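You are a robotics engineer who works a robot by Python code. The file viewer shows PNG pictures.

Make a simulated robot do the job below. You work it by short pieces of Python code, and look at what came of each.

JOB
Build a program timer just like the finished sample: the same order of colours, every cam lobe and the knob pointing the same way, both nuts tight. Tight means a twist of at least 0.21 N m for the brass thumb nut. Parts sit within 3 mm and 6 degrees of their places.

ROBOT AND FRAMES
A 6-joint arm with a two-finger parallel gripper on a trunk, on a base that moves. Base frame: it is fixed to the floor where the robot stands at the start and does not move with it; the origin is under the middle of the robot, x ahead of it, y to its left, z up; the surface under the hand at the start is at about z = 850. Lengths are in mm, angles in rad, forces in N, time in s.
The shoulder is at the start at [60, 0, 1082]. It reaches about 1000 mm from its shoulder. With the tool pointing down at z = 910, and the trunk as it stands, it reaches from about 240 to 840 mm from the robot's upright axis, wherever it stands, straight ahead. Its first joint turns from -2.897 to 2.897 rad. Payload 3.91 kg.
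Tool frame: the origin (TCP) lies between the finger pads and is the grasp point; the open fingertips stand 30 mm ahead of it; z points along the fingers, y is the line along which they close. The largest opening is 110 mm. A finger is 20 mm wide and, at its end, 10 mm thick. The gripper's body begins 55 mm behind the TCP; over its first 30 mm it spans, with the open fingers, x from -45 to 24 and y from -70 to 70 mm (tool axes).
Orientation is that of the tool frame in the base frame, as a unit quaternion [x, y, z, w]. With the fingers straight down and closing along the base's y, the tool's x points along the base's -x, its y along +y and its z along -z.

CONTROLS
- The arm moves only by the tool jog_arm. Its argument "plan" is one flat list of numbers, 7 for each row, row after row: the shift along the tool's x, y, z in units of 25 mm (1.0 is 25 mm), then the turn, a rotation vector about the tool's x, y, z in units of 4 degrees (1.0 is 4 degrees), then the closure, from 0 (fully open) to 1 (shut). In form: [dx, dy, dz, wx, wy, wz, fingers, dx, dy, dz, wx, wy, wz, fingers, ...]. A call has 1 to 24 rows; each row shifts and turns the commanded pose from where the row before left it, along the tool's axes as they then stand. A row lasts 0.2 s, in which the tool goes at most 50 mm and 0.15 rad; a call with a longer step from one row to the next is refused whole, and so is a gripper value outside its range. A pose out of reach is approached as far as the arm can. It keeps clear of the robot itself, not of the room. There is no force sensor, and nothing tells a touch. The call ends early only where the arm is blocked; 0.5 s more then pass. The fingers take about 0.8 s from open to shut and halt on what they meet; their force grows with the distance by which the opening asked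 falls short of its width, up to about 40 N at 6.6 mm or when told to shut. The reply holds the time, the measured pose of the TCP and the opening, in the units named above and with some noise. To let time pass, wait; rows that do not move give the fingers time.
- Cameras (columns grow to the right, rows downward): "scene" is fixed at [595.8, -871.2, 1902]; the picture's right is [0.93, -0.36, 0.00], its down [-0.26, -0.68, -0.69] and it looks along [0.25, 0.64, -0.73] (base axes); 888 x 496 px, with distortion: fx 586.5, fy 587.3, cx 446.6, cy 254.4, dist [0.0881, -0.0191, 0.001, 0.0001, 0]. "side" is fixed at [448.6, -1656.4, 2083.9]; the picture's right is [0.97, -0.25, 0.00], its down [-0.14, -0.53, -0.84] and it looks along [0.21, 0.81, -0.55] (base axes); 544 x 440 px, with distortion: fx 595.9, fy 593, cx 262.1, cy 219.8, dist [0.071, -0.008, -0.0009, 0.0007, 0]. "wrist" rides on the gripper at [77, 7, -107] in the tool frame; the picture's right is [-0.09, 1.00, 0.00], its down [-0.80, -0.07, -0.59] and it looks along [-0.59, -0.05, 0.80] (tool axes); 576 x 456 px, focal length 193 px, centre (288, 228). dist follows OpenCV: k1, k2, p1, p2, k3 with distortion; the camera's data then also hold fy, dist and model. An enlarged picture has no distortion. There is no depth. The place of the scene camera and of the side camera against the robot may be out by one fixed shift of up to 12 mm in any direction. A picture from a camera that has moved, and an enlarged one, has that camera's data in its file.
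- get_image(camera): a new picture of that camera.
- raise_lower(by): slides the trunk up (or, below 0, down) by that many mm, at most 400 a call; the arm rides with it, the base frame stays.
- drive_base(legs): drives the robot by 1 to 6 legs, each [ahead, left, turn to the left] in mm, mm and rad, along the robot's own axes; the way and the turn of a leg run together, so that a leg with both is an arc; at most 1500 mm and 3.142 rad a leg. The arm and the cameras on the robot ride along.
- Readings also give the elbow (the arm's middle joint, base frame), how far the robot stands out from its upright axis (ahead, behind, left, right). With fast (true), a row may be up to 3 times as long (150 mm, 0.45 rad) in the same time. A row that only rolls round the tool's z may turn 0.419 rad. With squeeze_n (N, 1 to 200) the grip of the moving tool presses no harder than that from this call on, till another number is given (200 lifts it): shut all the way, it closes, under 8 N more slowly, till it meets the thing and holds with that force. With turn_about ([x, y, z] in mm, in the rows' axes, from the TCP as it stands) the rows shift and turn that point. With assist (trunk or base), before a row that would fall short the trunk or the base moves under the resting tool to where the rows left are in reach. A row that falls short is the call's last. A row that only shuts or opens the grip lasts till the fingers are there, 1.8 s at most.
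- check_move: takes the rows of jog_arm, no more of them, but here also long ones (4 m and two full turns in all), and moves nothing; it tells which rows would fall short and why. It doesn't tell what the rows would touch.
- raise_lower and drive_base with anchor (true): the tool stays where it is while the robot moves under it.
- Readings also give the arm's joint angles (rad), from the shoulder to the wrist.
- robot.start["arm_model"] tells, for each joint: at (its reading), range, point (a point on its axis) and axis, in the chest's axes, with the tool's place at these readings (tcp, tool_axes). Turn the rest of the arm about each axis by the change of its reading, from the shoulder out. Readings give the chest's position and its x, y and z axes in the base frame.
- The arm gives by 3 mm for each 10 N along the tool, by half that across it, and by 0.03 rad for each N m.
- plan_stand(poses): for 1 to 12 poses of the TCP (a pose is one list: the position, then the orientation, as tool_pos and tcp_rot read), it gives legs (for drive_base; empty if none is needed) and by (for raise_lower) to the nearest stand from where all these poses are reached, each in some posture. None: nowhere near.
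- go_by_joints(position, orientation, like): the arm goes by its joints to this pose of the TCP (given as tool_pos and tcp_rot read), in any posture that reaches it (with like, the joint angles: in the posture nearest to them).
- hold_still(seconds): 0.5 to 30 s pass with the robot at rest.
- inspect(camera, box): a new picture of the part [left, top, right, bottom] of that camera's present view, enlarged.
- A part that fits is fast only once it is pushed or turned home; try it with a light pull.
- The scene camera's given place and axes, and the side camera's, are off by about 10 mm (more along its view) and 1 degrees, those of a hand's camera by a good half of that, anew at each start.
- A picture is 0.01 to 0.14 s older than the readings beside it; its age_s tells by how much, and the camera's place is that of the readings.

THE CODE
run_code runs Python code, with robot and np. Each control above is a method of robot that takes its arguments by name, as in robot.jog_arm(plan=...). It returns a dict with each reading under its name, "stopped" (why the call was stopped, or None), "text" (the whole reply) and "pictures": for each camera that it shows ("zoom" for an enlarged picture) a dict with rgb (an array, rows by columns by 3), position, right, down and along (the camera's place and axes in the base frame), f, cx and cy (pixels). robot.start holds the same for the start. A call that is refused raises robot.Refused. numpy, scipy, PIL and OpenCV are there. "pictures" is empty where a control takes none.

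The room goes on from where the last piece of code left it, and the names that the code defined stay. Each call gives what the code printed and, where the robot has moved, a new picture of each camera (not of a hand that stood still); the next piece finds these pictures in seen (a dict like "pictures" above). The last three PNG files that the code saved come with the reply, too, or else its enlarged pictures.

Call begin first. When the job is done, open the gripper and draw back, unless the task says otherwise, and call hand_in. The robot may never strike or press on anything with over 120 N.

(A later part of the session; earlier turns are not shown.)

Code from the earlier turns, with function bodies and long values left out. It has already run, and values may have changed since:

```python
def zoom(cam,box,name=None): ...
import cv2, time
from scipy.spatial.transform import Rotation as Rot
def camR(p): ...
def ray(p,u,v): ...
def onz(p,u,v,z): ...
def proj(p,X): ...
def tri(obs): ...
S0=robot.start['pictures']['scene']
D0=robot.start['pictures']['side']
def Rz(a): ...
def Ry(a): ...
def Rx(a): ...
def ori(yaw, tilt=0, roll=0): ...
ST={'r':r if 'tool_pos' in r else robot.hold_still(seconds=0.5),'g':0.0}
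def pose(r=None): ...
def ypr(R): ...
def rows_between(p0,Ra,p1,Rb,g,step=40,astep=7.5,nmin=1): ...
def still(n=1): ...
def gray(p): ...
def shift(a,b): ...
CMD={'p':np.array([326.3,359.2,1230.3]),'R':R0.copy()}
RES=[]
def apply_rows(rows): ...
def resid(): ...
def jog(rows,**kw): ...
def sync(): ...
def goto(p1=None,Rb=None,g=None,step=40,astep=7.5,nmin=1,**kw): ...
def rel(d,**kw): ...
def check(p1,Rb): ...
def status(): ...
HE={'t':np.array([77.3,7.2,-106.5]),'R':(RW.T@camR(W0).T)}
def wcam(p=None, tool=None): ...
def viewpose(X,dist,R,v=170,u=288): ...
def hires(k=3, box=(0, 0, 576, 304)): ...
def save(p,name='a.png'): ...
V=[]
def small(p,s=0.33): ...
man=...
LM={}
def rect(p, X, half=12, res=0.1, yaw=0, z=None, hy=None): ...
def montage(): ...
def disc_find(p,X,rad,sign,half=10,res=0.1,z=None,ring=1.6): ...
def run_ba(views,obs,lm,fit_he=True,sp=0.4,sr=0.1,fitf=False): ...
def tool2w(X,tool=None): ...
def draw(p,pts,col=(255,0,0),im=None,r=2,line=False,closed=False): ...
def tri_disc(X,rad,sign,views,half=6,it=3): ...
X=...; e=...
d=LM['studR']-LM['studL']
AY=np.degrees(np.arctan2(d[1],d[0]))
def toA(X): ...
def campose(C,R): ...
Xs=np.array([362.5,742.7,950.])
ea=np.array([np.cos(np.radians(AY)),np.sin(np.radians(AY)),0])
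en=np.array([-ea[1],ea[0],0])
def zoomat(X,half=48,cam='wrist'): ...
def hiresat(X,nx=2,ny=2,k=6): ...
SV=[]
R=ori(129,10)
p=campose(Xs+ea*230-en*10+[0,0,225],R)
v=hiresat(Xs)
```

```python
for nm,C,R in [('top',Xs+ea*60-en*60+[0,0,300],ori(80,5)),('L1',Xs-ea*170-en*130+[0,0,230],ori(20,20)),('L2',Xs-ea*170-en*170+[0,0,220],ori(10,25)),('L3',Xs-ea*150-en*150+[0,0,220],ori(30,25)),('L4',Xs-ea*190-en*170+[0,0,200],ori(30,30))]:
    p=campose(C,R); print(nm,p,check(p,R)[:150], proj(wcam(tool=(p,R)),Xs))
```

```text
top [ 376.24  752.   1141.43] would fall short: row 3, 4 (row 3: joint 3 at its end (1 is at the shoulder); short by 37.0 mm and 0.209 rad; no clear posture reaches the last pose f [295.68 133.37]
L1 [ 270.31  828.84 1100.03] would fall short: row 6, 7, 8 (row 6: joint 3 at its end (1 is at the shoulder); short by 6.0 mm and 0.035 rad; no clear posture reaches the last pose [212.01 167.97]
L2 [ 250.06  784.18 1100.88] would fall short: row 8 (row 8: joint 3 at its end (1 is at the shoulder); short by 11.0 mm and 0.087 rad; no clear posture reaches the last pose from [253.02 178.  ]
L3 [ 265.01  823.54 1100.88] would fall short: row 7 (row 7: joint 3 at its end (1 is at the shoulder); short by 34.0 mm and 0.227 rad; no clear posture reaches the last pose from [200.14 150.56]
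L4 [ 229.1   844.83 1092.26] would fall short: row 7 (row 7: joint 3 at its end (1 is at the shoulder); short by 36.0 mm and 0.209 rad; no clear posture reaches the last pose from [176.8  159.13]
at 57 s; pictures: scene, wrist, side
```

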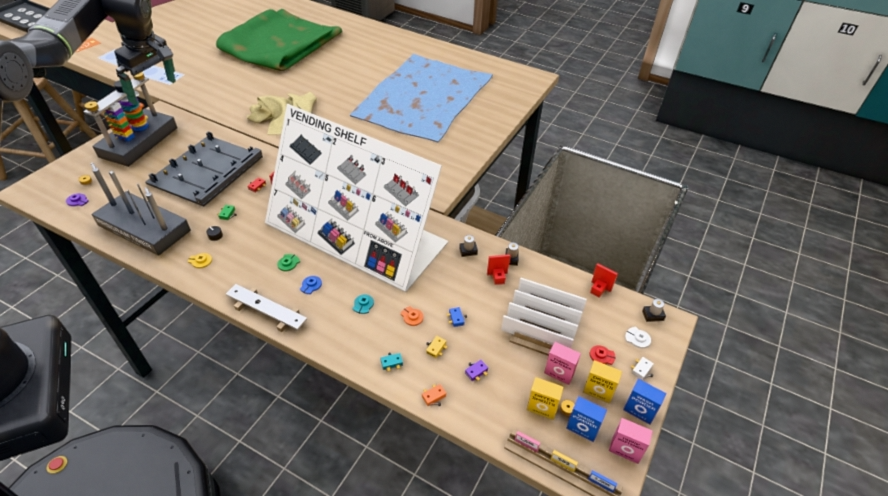

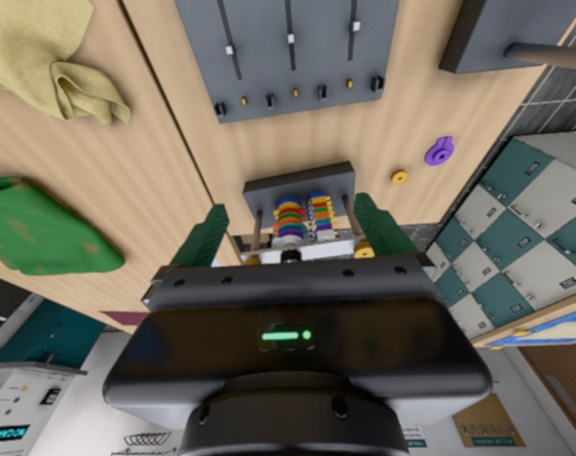

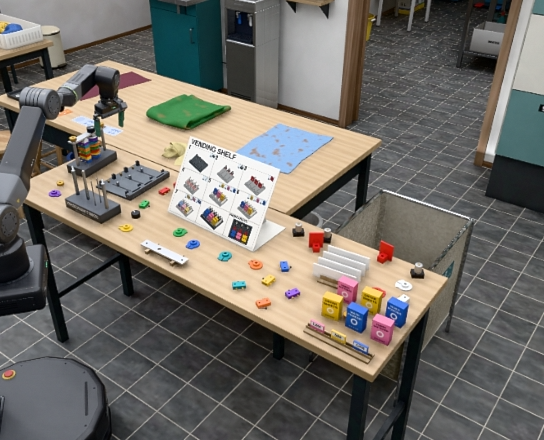

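```python
R=ori(100,12); p=campose(Xs+ea*110-en*110+[0,0,290],R); print(p,check(p,R)[:100])
if check(p,R).startswith('every'):
    goto([430,620,1135]); goto(p,R); still(); v=hiresat(Xs+[0,0,30]); SV.append(v); save(v['rgb'][::-1,::-1],'a.png')
goto([300,620,1150],ori(60,15))
for C,R in [(Xs-ea*190-en*190+[0,0,190],ori(10,35)),(Xs-ea*190-en*210+[0,0,190],ori(10,35)),(Xs-ea*180-en*230+[0,0,200],ori(10,30))]:
    p=campose(C,R); c=check(p,R); print(p,c[:100])
    if c.startswith('every'): break
```

```text
[ 333.22  696.11 1143.96] every row is in reach
[ 231.84  788.9  1094.07] every row is in reach
at 61 s; pictures: scene, wrist, side, a.png
```

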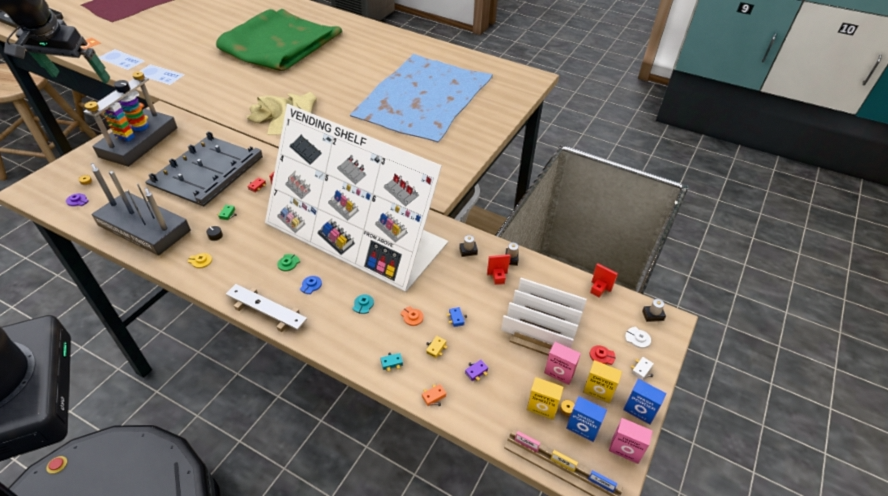

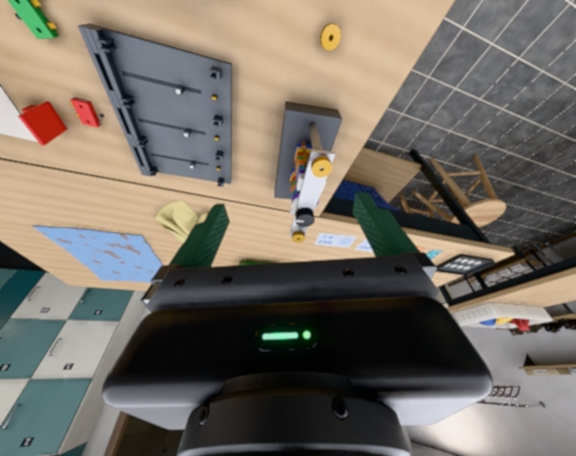

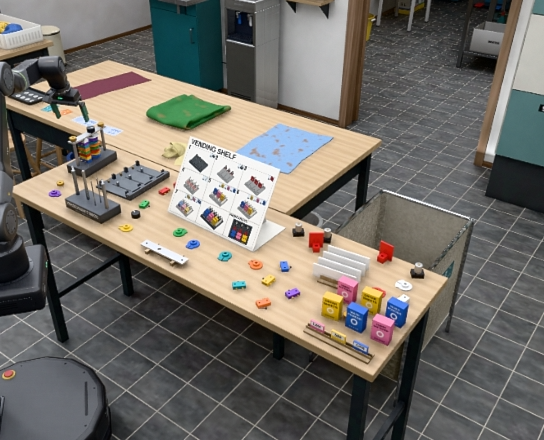

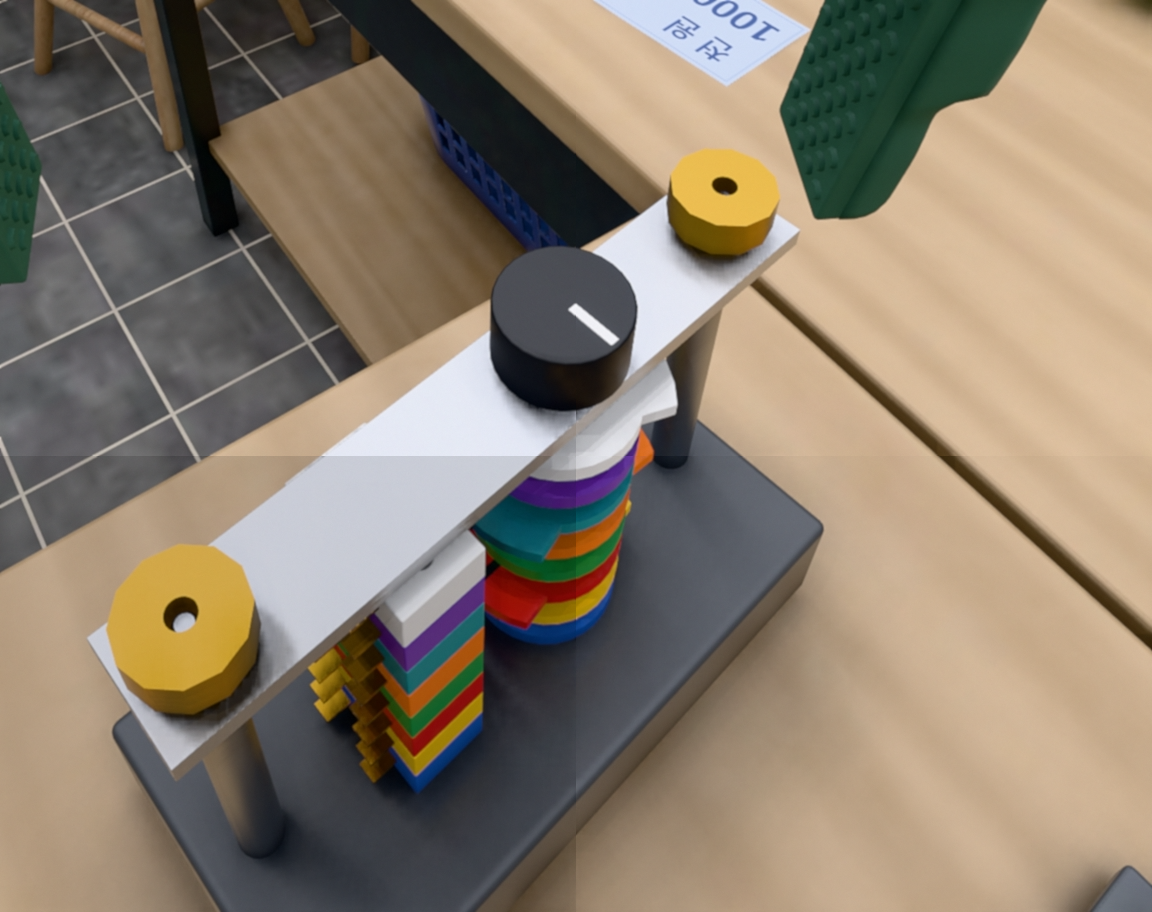

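```python
goto(p+[0,-20,35],R); goto(p,R); still(); status(); v=hiresat(Xs+[0,0,10]); SV.append(v); save(v['rgb'][::-1,::-1],'a.png')
```

```text
t 65.0 cmd [ 231.84  788.9  1094.07] [10. 35.  0.] res [-0.04  2.8   0.33] [ 0.01  0.06 -0.13] gap 110.1 q [-1.57  1.35  0.    0.07 -0.6   1.59  1.34]
at 65 s; pictures: scene, wrist, side, a.png
```

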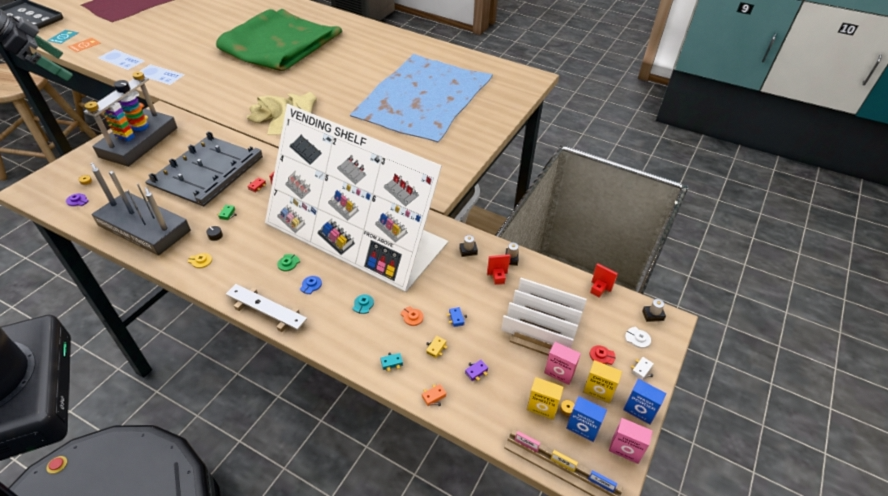

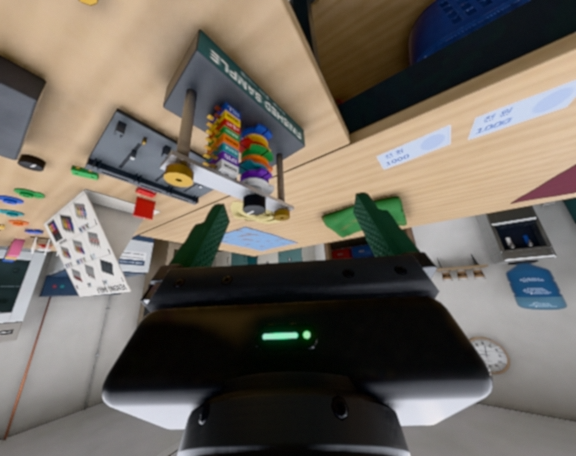

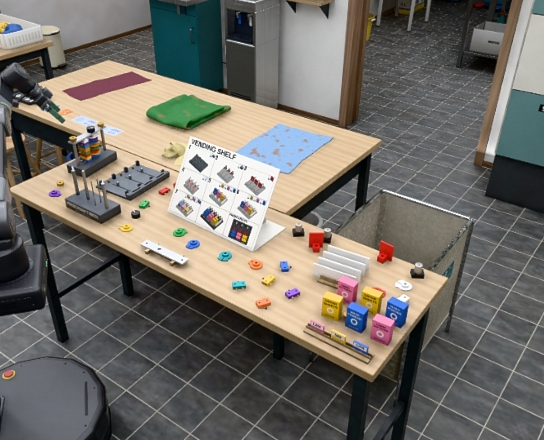

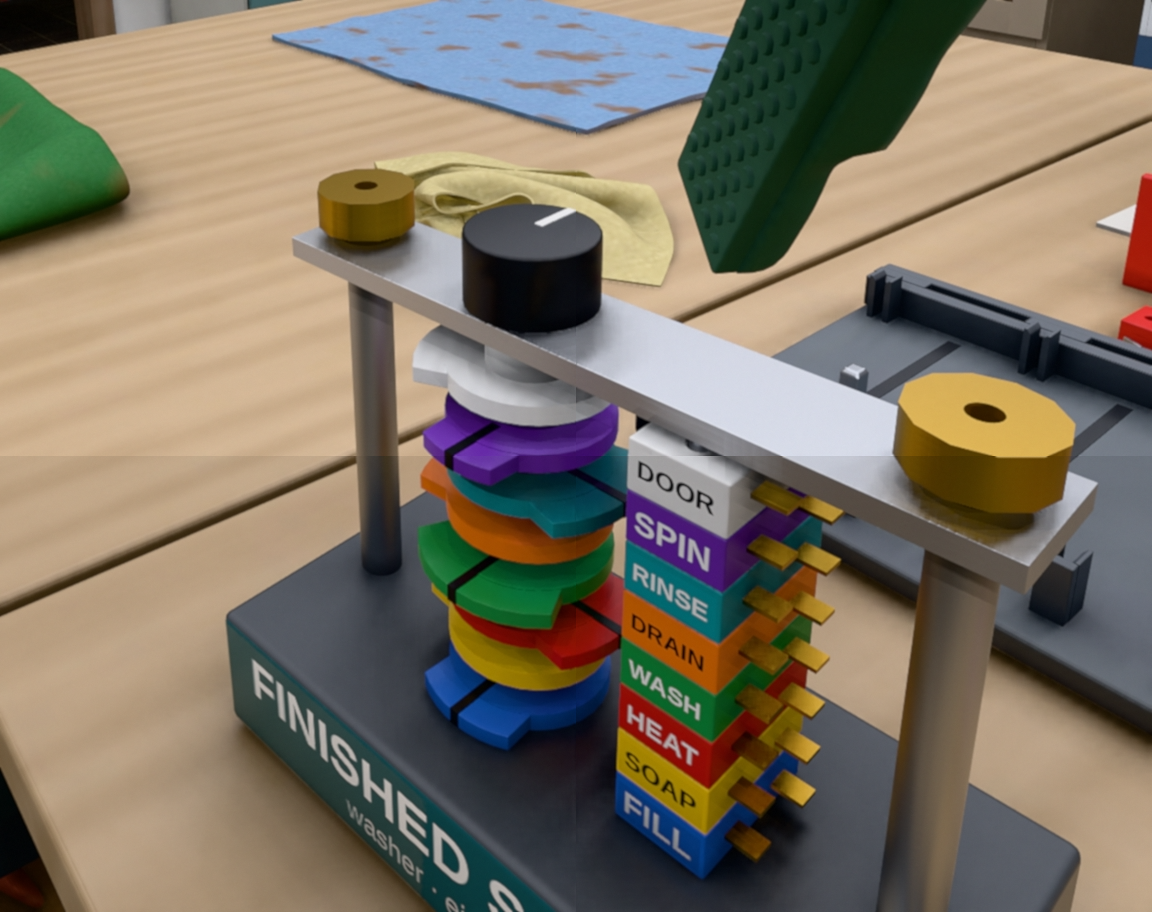

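```python
goto(CMD['p']+[0,-40,50]); goto([330,400,1200],ori(10,0)); goto([430,150,1230],ori(-45,0)); still(); status()
print('bin base edge',[onz(V[1],u,v,0) for u,v in [(395,5),(450,65),(520,83),(595,65)]])
v=hires(2,(0,0,576,456)); save(v); vf=v
```

```text
t 71.6 cmd [ 430.  150. 1230.] [-45.  -0.  -0.] res [0.9 0.5 1.7] [ 0.23 -0.34  0.08] gap 110.1 q [-0.55  0.2   0.    1.45  0.    1.49  1.33]
bin base edge [array([  41.42, -941.42,    0.  ]), array([  65.91, -812.15,    0.  ]), array([  15.07, -687.19,    0.  ]), array([ -90.63, -582.55,    0.  ])]
at 72 s; pictures: scene, wrist, side, a.png
```

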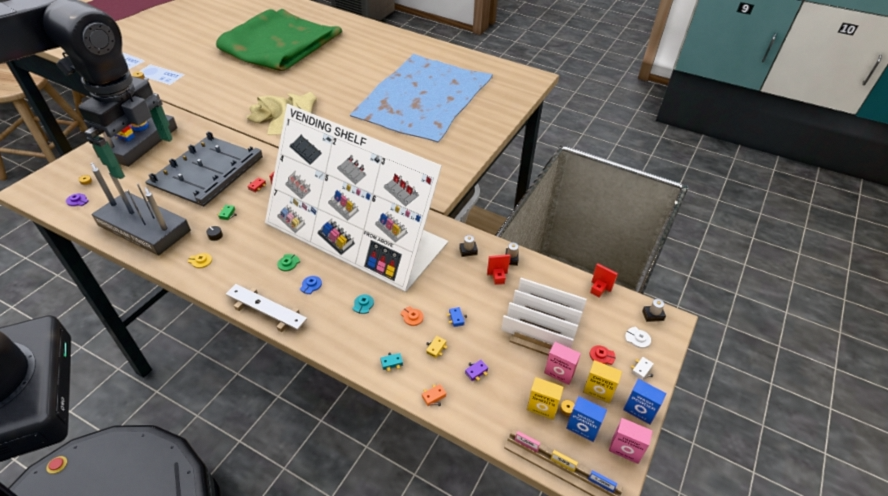

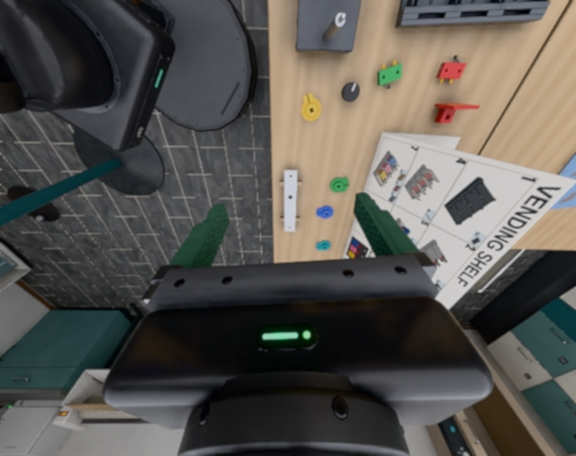

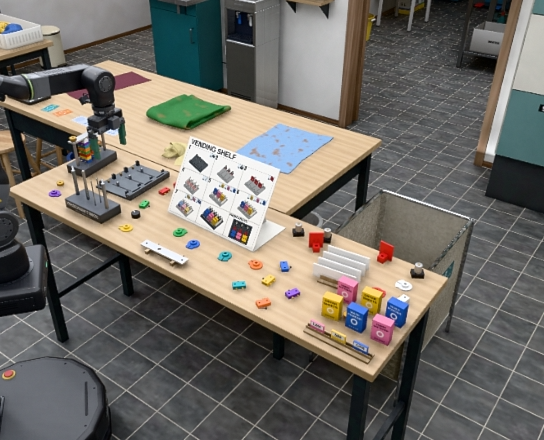

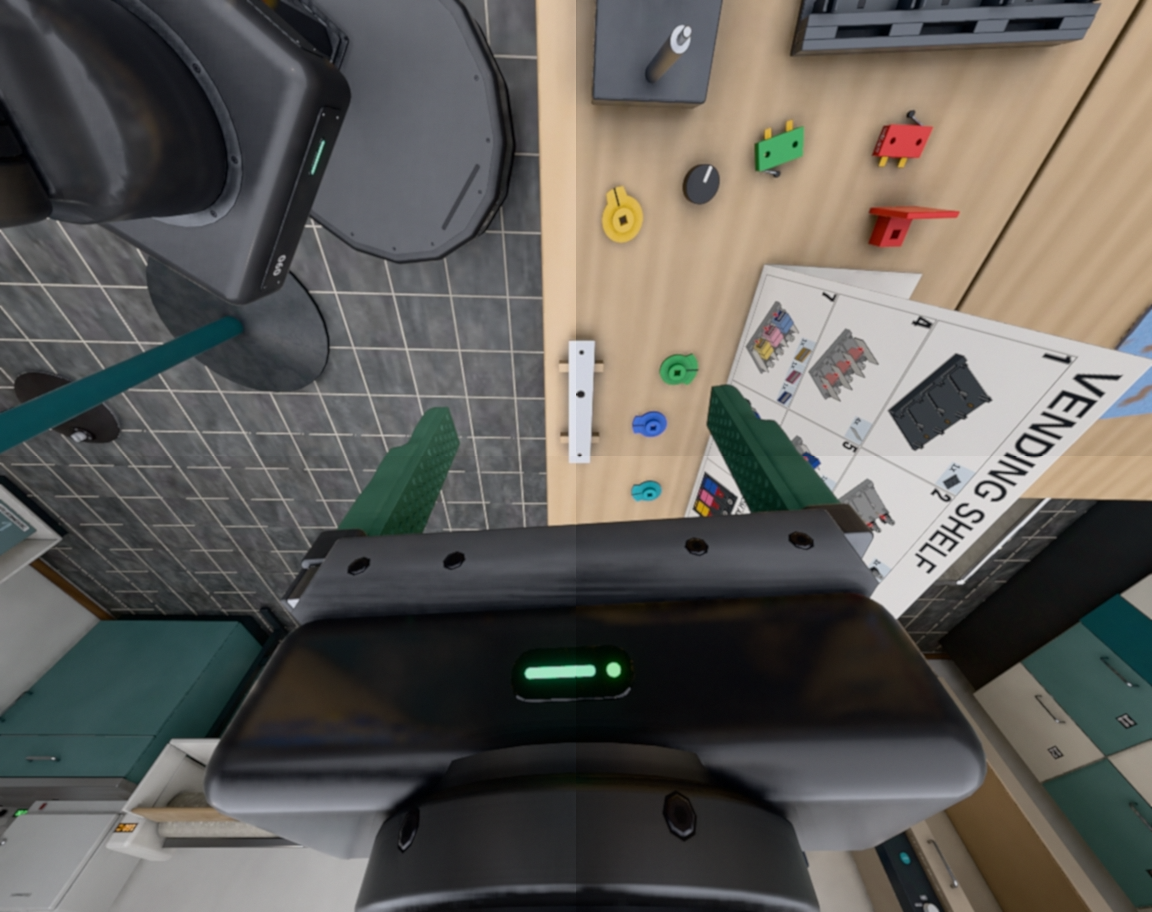

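```python
print('card bottom L',tri([(V[0],592,665),(V[2],587,578),(vf,764,265)]))
print('card bottom R',tri([(V[0],121,678),(V[2],108,597),(V[1],73,778)]))
print('card top L',tri([(vf,1152,352),(S0,286,104),(D0,191,137)]))
print('chest corner',tri([(vf,348,85),(V[1],700,122)]))
print('table edge',[onz(vf,u,v,850)@en for u,v in [(537,10),(543,300),(548,520)]])
print(onz(vf,245,302,900),onz(vf,348,85,900))
print([onz(vf,u,v,0) for u,v in [(150,260),(170,340),(250,388),(315,380),(328,330),(290,270)]])
```

```text
card bottom L (array([596.02, 290.31, 861.34]), [array([-1.51, -2.97]), array([-2.55, -0.95]), array([ 4.25, -1.97])])
card bottom R (array([854.47, -40.02, 857.24]), [array([-0.13, -0.46]), array([-0.04,  0.36]), array([-0.22,  0.31])])
card top L (array([ 694.34,  374.25, 1128.71]), [array([19.  ,  1.07]), array([5.47, 6.01]), array([-3.06, -2.16])])
chest corner (array([159.84, 118.41, 817.77]), [array([3.16, 2.15]), array([ 0.98, -5.28])])
table edge [np.float64(388.3683951450938), np.float64(387.18789979774493), np.float64(386.10593216632367)]
[ 169.46 -115.27  900.  ] [190.43 133.01 900.  ]
[array([-503.03, -836.83,    0.  ]), array([ -411.45, -1097.37,     0.  ]), array([ -144.71, -1117.73,     0.  ]), array([  34.72, -920.86,    0.  ]), array([   4.7 , -696.16,    0.  ]), array([-156.59, -580.14,    0.  ])]
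at 72 s; pictures: none, as the robot has not moved
```

```python
goto([400,60,1230],ori(0,0))
def drive_to(x,y):
    x0,y0,h=ST['r']['robot x, y, heading']; d=Rz(np.degrees(h)).T@np.array([x-x0,y-y0,0])
    r=robot.drive_base(legs=[[float(d[0]),float(d[1]),float(-h)]]); ST['r']=r; print(r['stopped'],r['robot x, y, heading'],r['tool_pos'],r['tcp_rot'],r['chest position'],r['chest axes'])
    still(); sync(); RES.clear()
drive_to(540,-580)
def resync(n=6):
    # average the noisy readings over small up/down moves
    D=[];A=[]
    for i in range(n):
        rel([0,0,6 if i%2==0 else -6],nmin=2); dp,dr=resid(); D.append(dp);A.append(dr)
    CMD['p']=CMD['p']+np.mean(D,0); CMD['R']=Rot.from_rotvec(np.radians(np.mean(A,0))).as_matrix()@CMD['R']; print('resync',np.mean(D,0),np.mean(A,0),np.std(D,0)); RES.clear()
resync(10); status()
```

```text
None [537.1, -569.5, 0.005] [935.1, -507.3, 1229.9] [-0.004, 1.0, 0.001, -0.002] [536.3, -571.7, 1081.9] [[1.0, 0.0077, 0.0001], [-0.0077, 1.0, -0.0005], [-0.0001, 0.0005, 1.0]]
resync [ 1.59 -0.46 -0.2 ] [0. 0. 0.] [0.71 0.8  0.58]
t 85.5 cmd [ 936.99 -508.16 1229.6 ] [ 0.46 -0.23  0.12] res [0.41 0.16 0.1 ] [0. 0. 0.] gap 110.1 q [-0.36  0.09  0.    1.57  0.    1.49  0.36]
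at 86 s; pictures: scene, wrist, side
```

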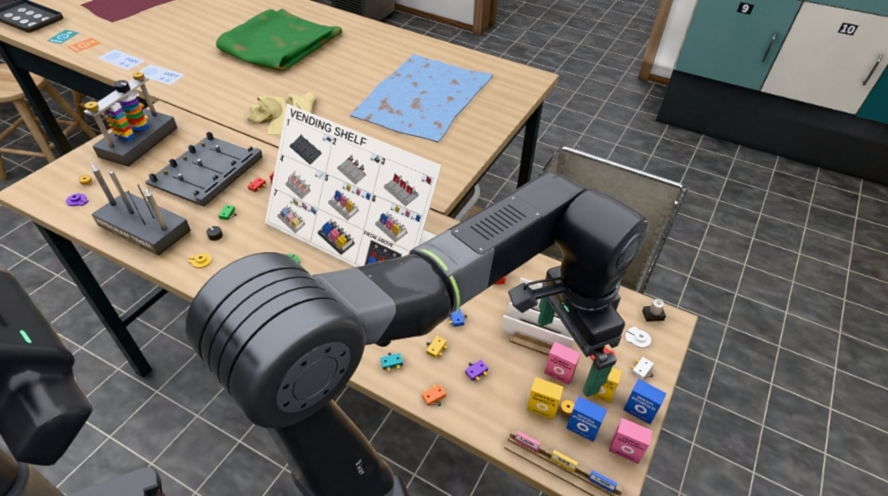

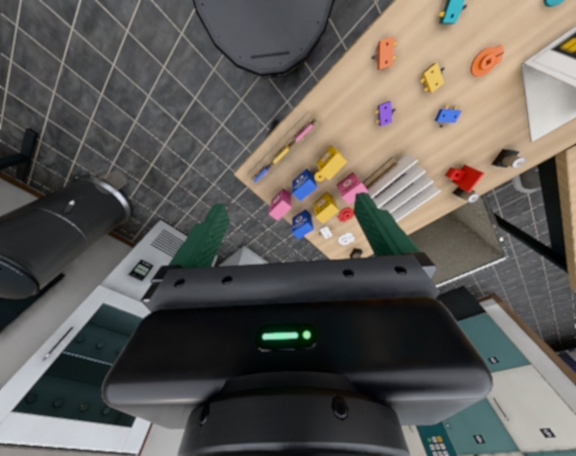

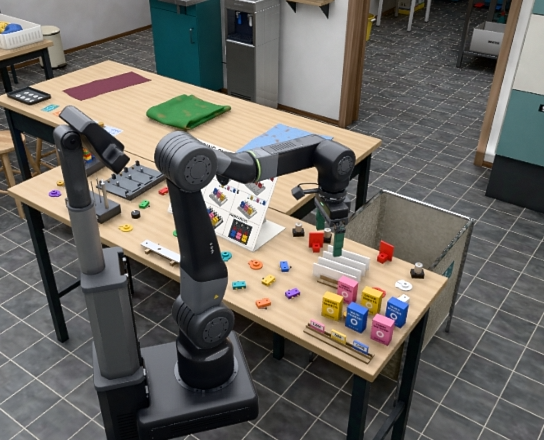

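```python
CMD['R']=ori(0.44)
FV=[]
Xf=np.array([1160,-420,860.])
for C,R in [([1060,-470,1200],ori(20,-5)),([1170,-400,1200],ori(20,-5))]:
    p=campose(C,R); print(p,check(p,R)[:60]); goto(p,R); still(); status(); FV.append(hires(3,(0,0,576,304)))
save(FV[0]['rgb'][::-1,::-1],'a.png'); save(FV[1]['rgb'][::-1,::-1],'b.png')
```

```text
[1133.37 -449.74 1076.38] every row is in reach
t 88.0 cmd [1133.37 -449.74 1076.38] [20. -5.  0.] res [-2.97  1.54 -0.98] [-0.1   0.22 -0.28] gap 110.1 q [-0.34  0.7   0.    1.2   0.    1.33  0.  ]
[1243.37 -379.74 1076.38] every row is in reach
t 90.4 cmd [1243.37 -379.74 1076.38] [20. -5.  0.] res [-0.17  1.24 -1.48] [-0.1   0.22 -0.28] gap 110.1 q [-0.38  0.99  0.    0.66  0.    1.58  0.04]
at 90 s; pictures: scene, wrist, side, a.png, b.png
```

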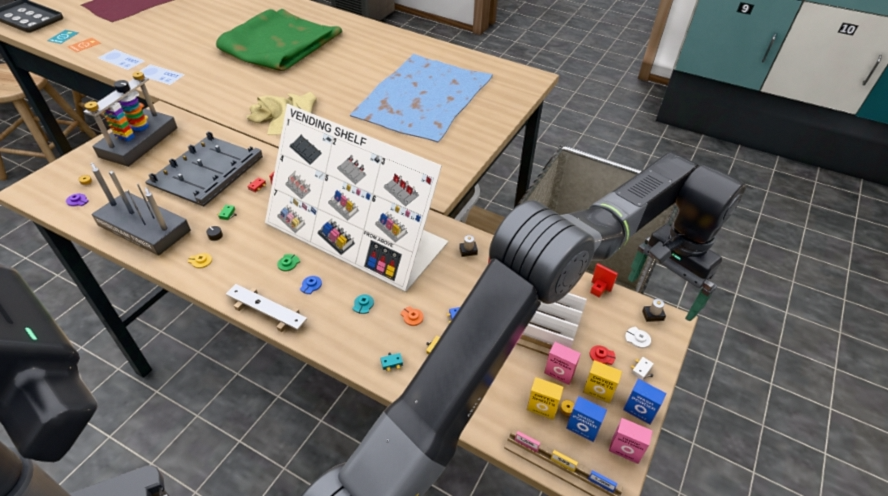

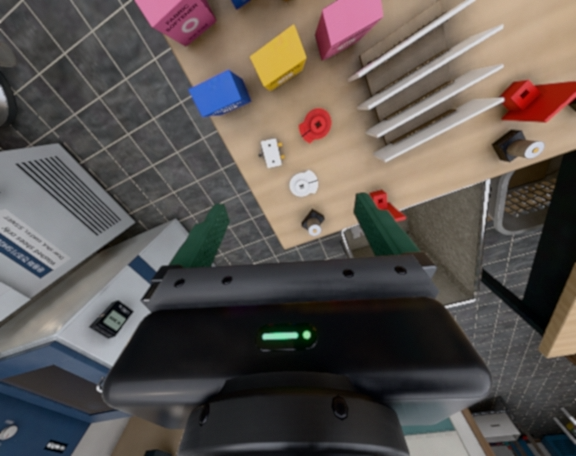

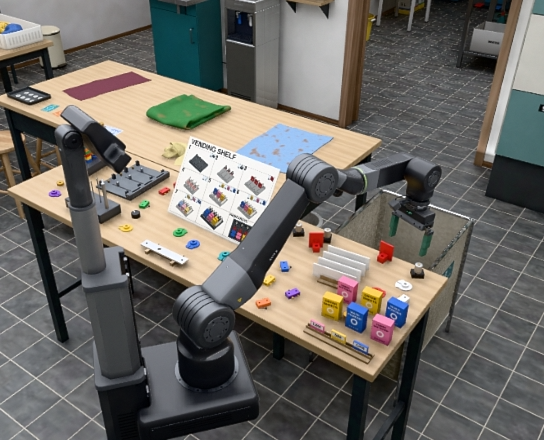

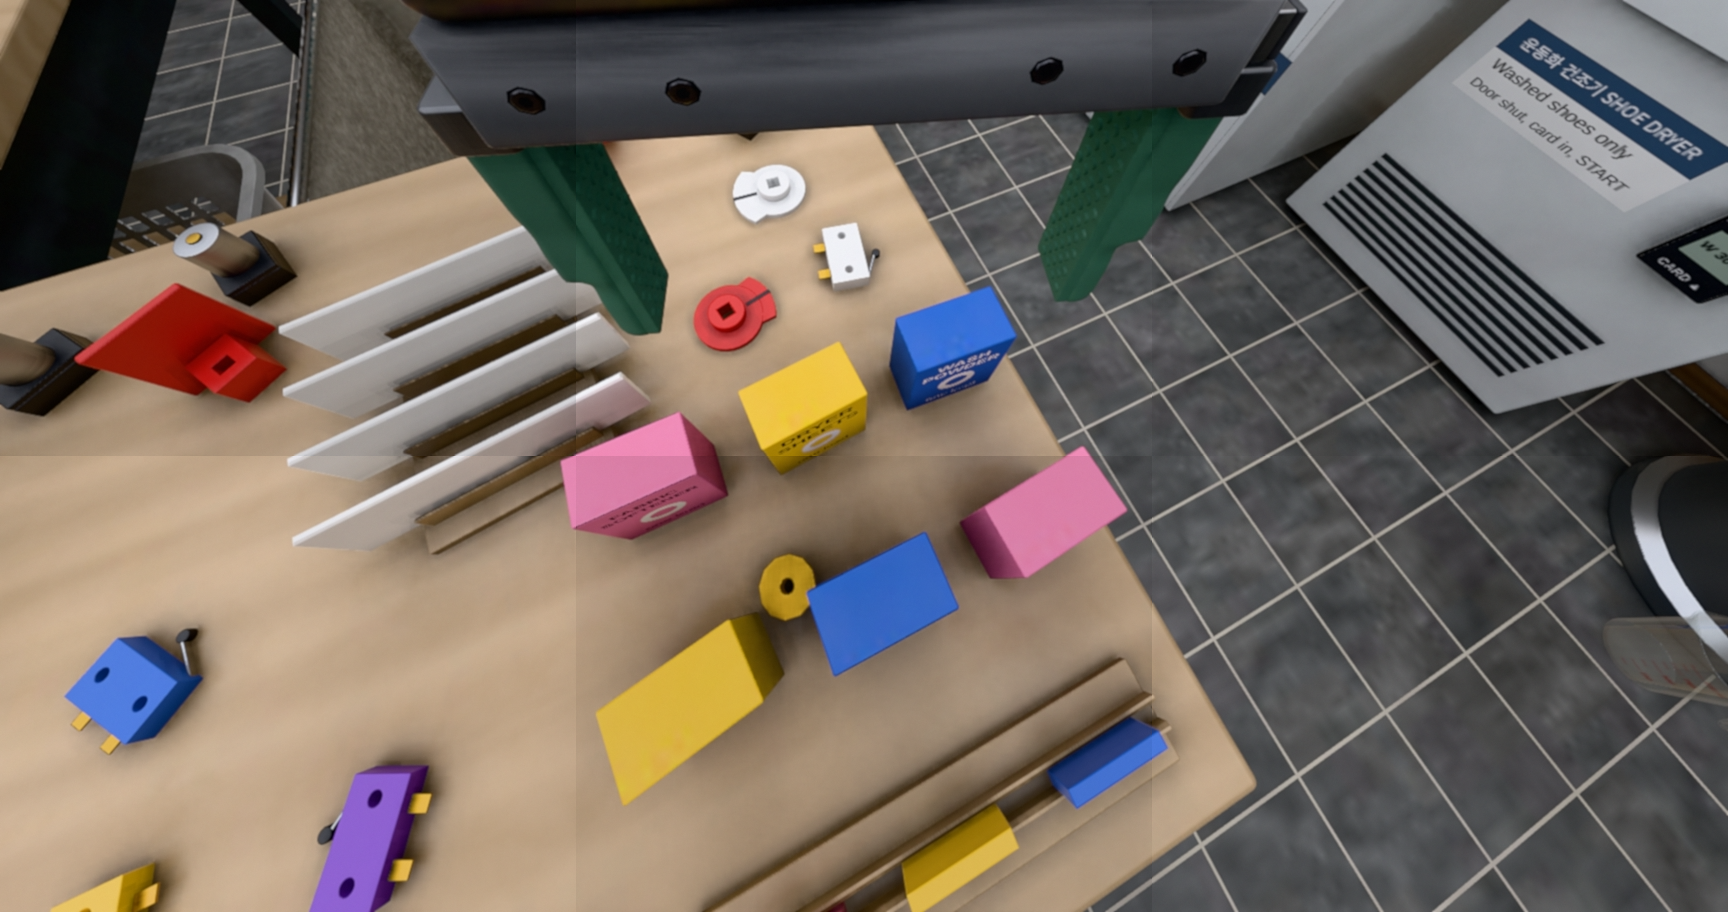

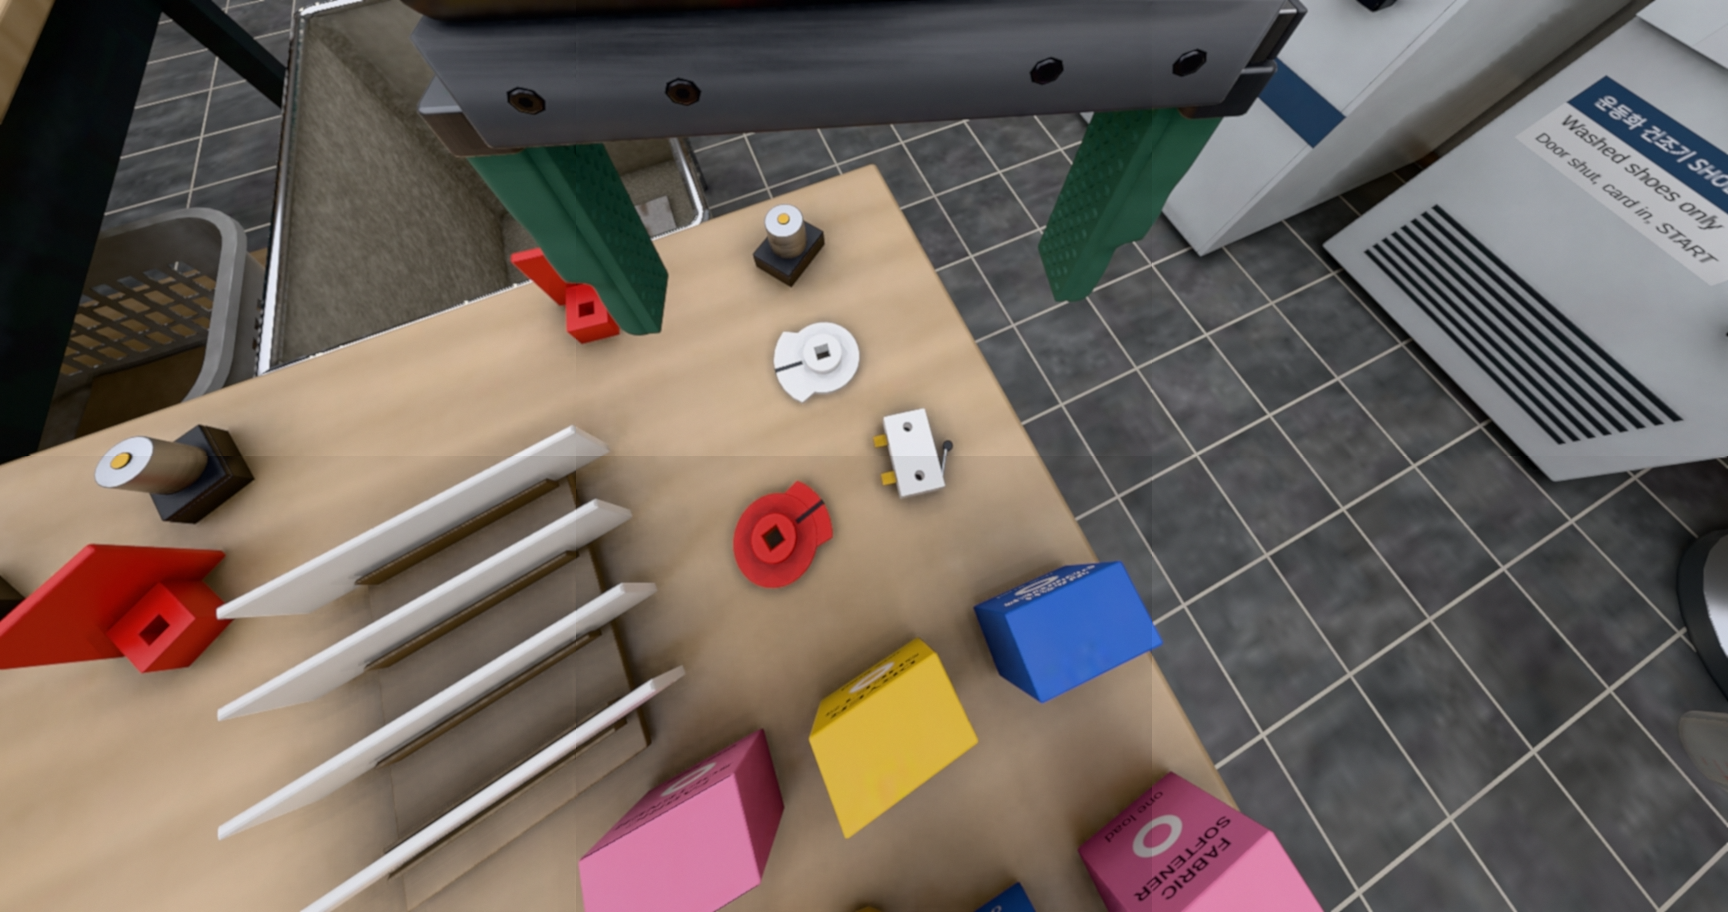

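```python
def fl(p,u,v): h,w=p['rgb'].shape[:2]; return (p,w-u,h-v)
for n,a,b in [('white cam',(773,183),(822,352)),('red cam',(726,312),(773,538)),('sw1',(841,236),(907,427)),('sw2',(849,269),(919,475)),('ybox1',(739,393),(810,738)),('ybox2',(838,343),(930,648)),('bbox',(990,288),(1122,562)),('pbox',(680,413),(755,829)),('divider',(293,542),(0,0))][:-2]+[('div',(288,463),(219,833))]:
    X,e=tri([fl(FV[0],*a),fl(FV[1],*b)]); print(n,X,np.abs(e).max())
def grid(im,X,half,res,step=20,hy=None):
    hy=hy or half; im=im.copy()
    for x in np.arange(np.ceil((X[0]-half)/step)*step,X[0]+half,step):
        u=int((x-X[0]+half)/res); cv2.line(im,(u,0),(u,6),(0,0,0),1); cv2.putText(im,str(int(x)),(u-14,18),0,0.35,(0,0,0),1)
    for y in np.arange(np.ceil((X[1]-hy)/step)*step,X[1]+hy,step):
        u=int((X[1]+hy-y)/res); cv2.line(im,(0,u),(6,u),(0,0,0),1); cv2.putText(im,str(int(y)),(8,u+4),0,0.35,(0,0,0),1)
    return im
X=[1060,-460,865]; a=grid(rect(FV[0],X,110,0.35)[0],X,110,0.35)
X=[1060,-460,922]; b=grid(rect(FV[0],X,110,0.35)[0],X,110,0.35)
save(np.hstack([a,b]),'a.png')
X=[1220,-400,865]; save(grid(rect(FV[1],X,110,0.3)[0],X,110,0.3),'b.png')
```

```text
white cam [1278.54 -346.64  867.01] 0.9410870127024964
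red cam [1178.5  -352.    864.91] 1.1770898523883488
sw1 [1249.95 -405.4   866.45] 0.9759067120003238
sw2 [1227.46 -417.39  866.26] 0.8084639462963423
ybox1 [1120.39 -395.34  925.5 ] 1.8491652502708575
ybox2 [1157.75 -432.4   921.83] 0.5992018552495892
bbox [1206.57 -501.29  926.84] 1.8938802427937844
div [1036.8  -199.37  908.  ] 3.0563231397331947
at 90 s; pictures: a.png, b.png
```

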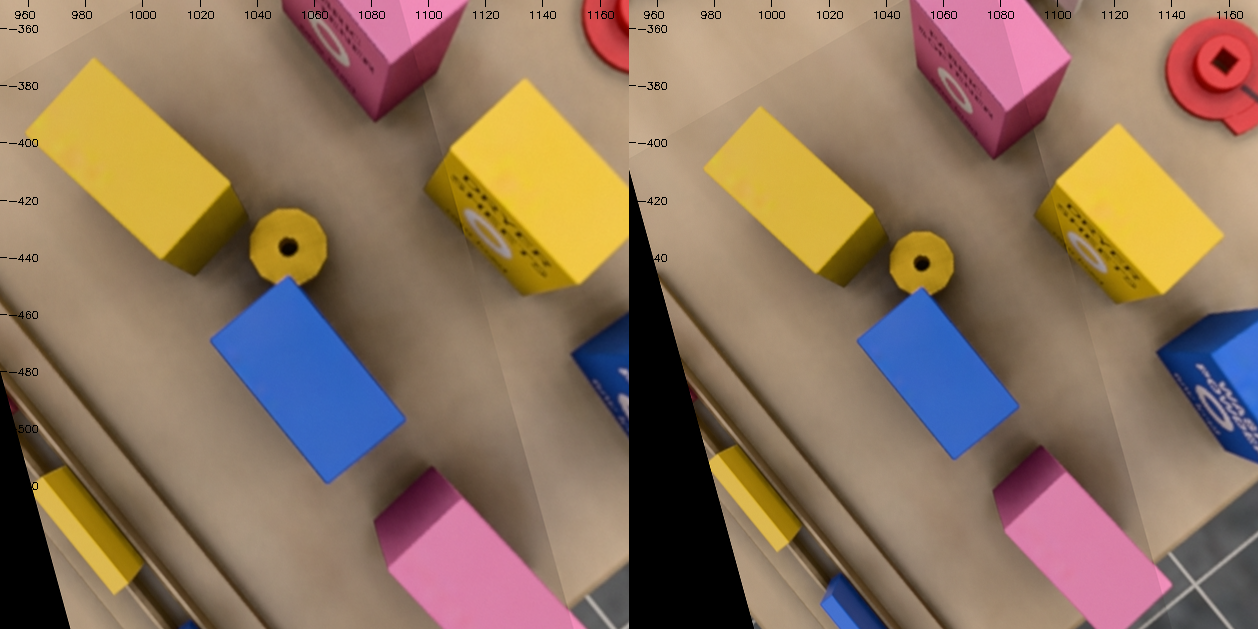

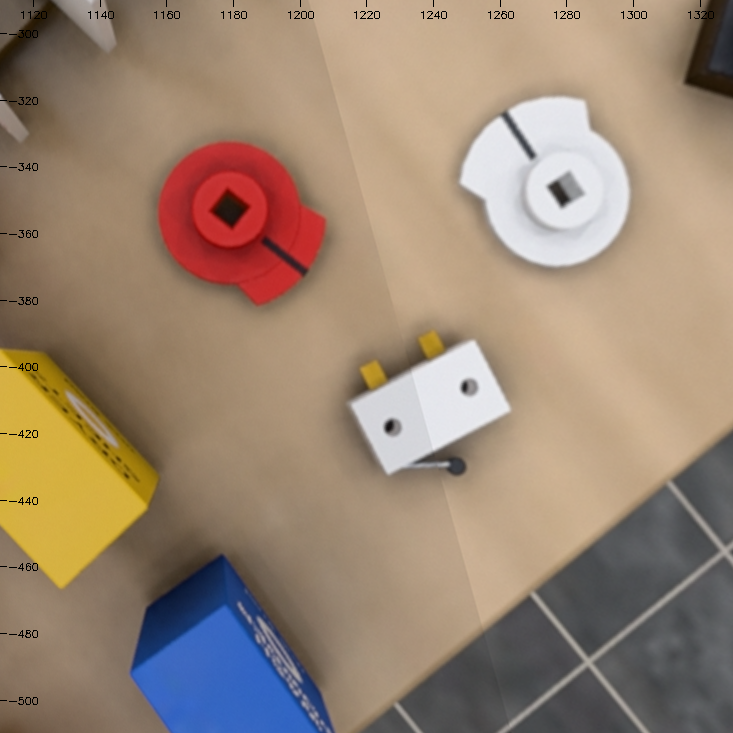

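```python
def grip(c,**kw):
    r=jog([[0,0,0,0,0,0,c]],**kw); return r['finger_gap']
def gapc(mm): return float(np.clip(1-mm/110.,0,1))
for mm in (60,35,10):
    print(mm,grip(gapc(mm)))
goto([1218,-312,1000],ori(20,0)); goto([1218,-312,900],step=25); rel([0,0,-12],nmin=3); still(); status()
Xr=np.array([1178.5,-352,865.])
zs=[]
for k in range(11):
    z=zoomat(Xr); Y,s=disc_find(z,Xr,11,1,half=5,res=0.1) 
    if k==0: z0=z; box=None
    zs.append(z)
    print(CMD['p'][2],resid()[0],Y,round(float(s),1))
    if k==0: break
save(z0)
```

```text
60 59.9
35 34.8
10 9.6
t 97.0 cmd [1218. -312.  888.] [20. -0.  0.] res [-0.9 -0.5 -2.1] [-0.04  0.23 -0.3 ] gap 9.6 q [-0.48  1.15  0.    0.9   0.    1.1   0.15]
888.0000000000005 [-0.9 -0.5 -2.1] [1179.65 -356.85  865.  ] 11.0
at 97 s; pictures: scene, wrist, side, a.png
```

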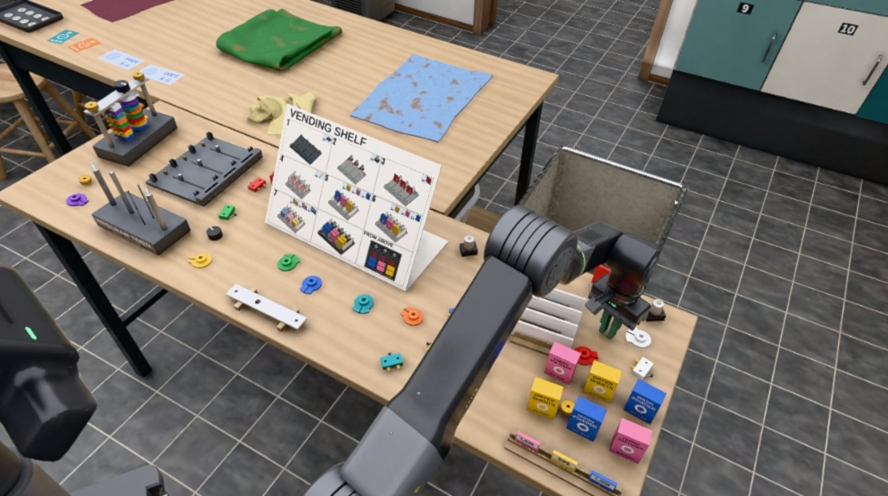

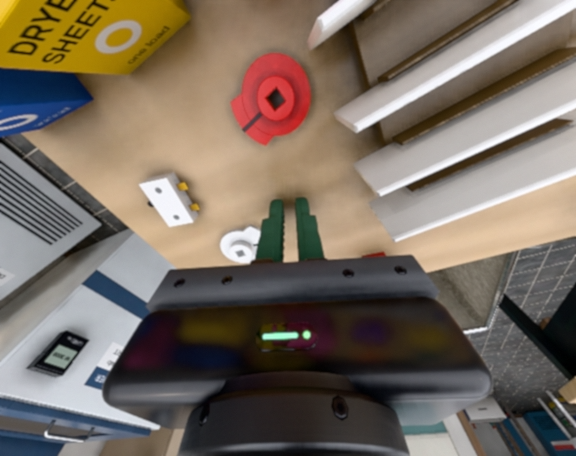

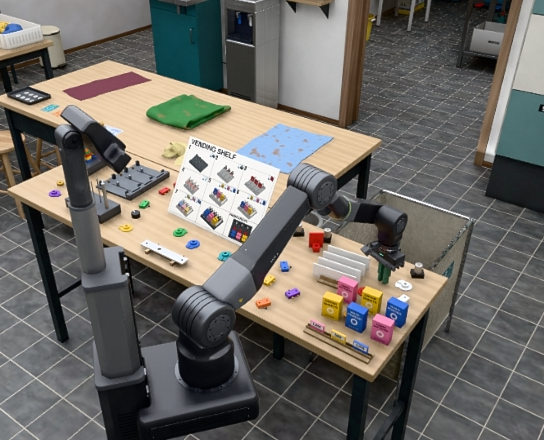

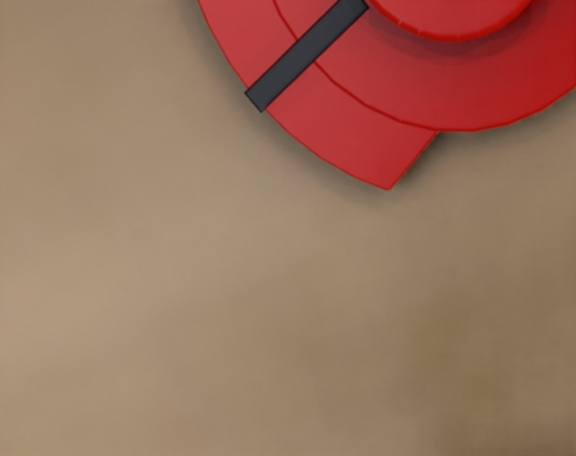

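```python
a=zoom('scene',[500,260,700,440]); save(a,'a.png')
v=hires(3,(0,0,576,304)); save(v,'b.png')
print(proj(v,[[1178.5,-352,865],[1278.5,-346.6,866],[1249.95,-405.4,866],[1227.5,-417.4,866]]))
print(onz(v,276*3,98*3,865)); print(ST['r']['text'])
```

```text
[[748.08 455.09]
 [718.68 761.98]
 [525.29 653.58]
 [470.7  574.58]]
[1143.34 -341.25  865.  ]
time_s: 97.0
tool_pos: [1217.1, -312.5, 885.9]
tcp_rot: [-0.171, 0.985, 0.0, -0.002]
finger_gap: 9.6
joint angles: [-0.485, 1.15, 0.0, 0.897, 0.0, 1.096, 0.148]
elbow: [927.8, -397.1, 1300.5]
trunk travel left (down, up): [-497.0, 43.0]
robot x, y, heading: [537.1, -569.5, 0.005]
stands out: [733.0, 280.0, 366.0, 280.0]
chest position: [537.7, -571.7, 1082.2]
chest axes: [[1.0, 0.0077, -0.0018], [-0.0077, 1.0, -0.0011], [0.0018, 0.0011, 1.0]]
at 97 s; pictures: a.png, b.png
```

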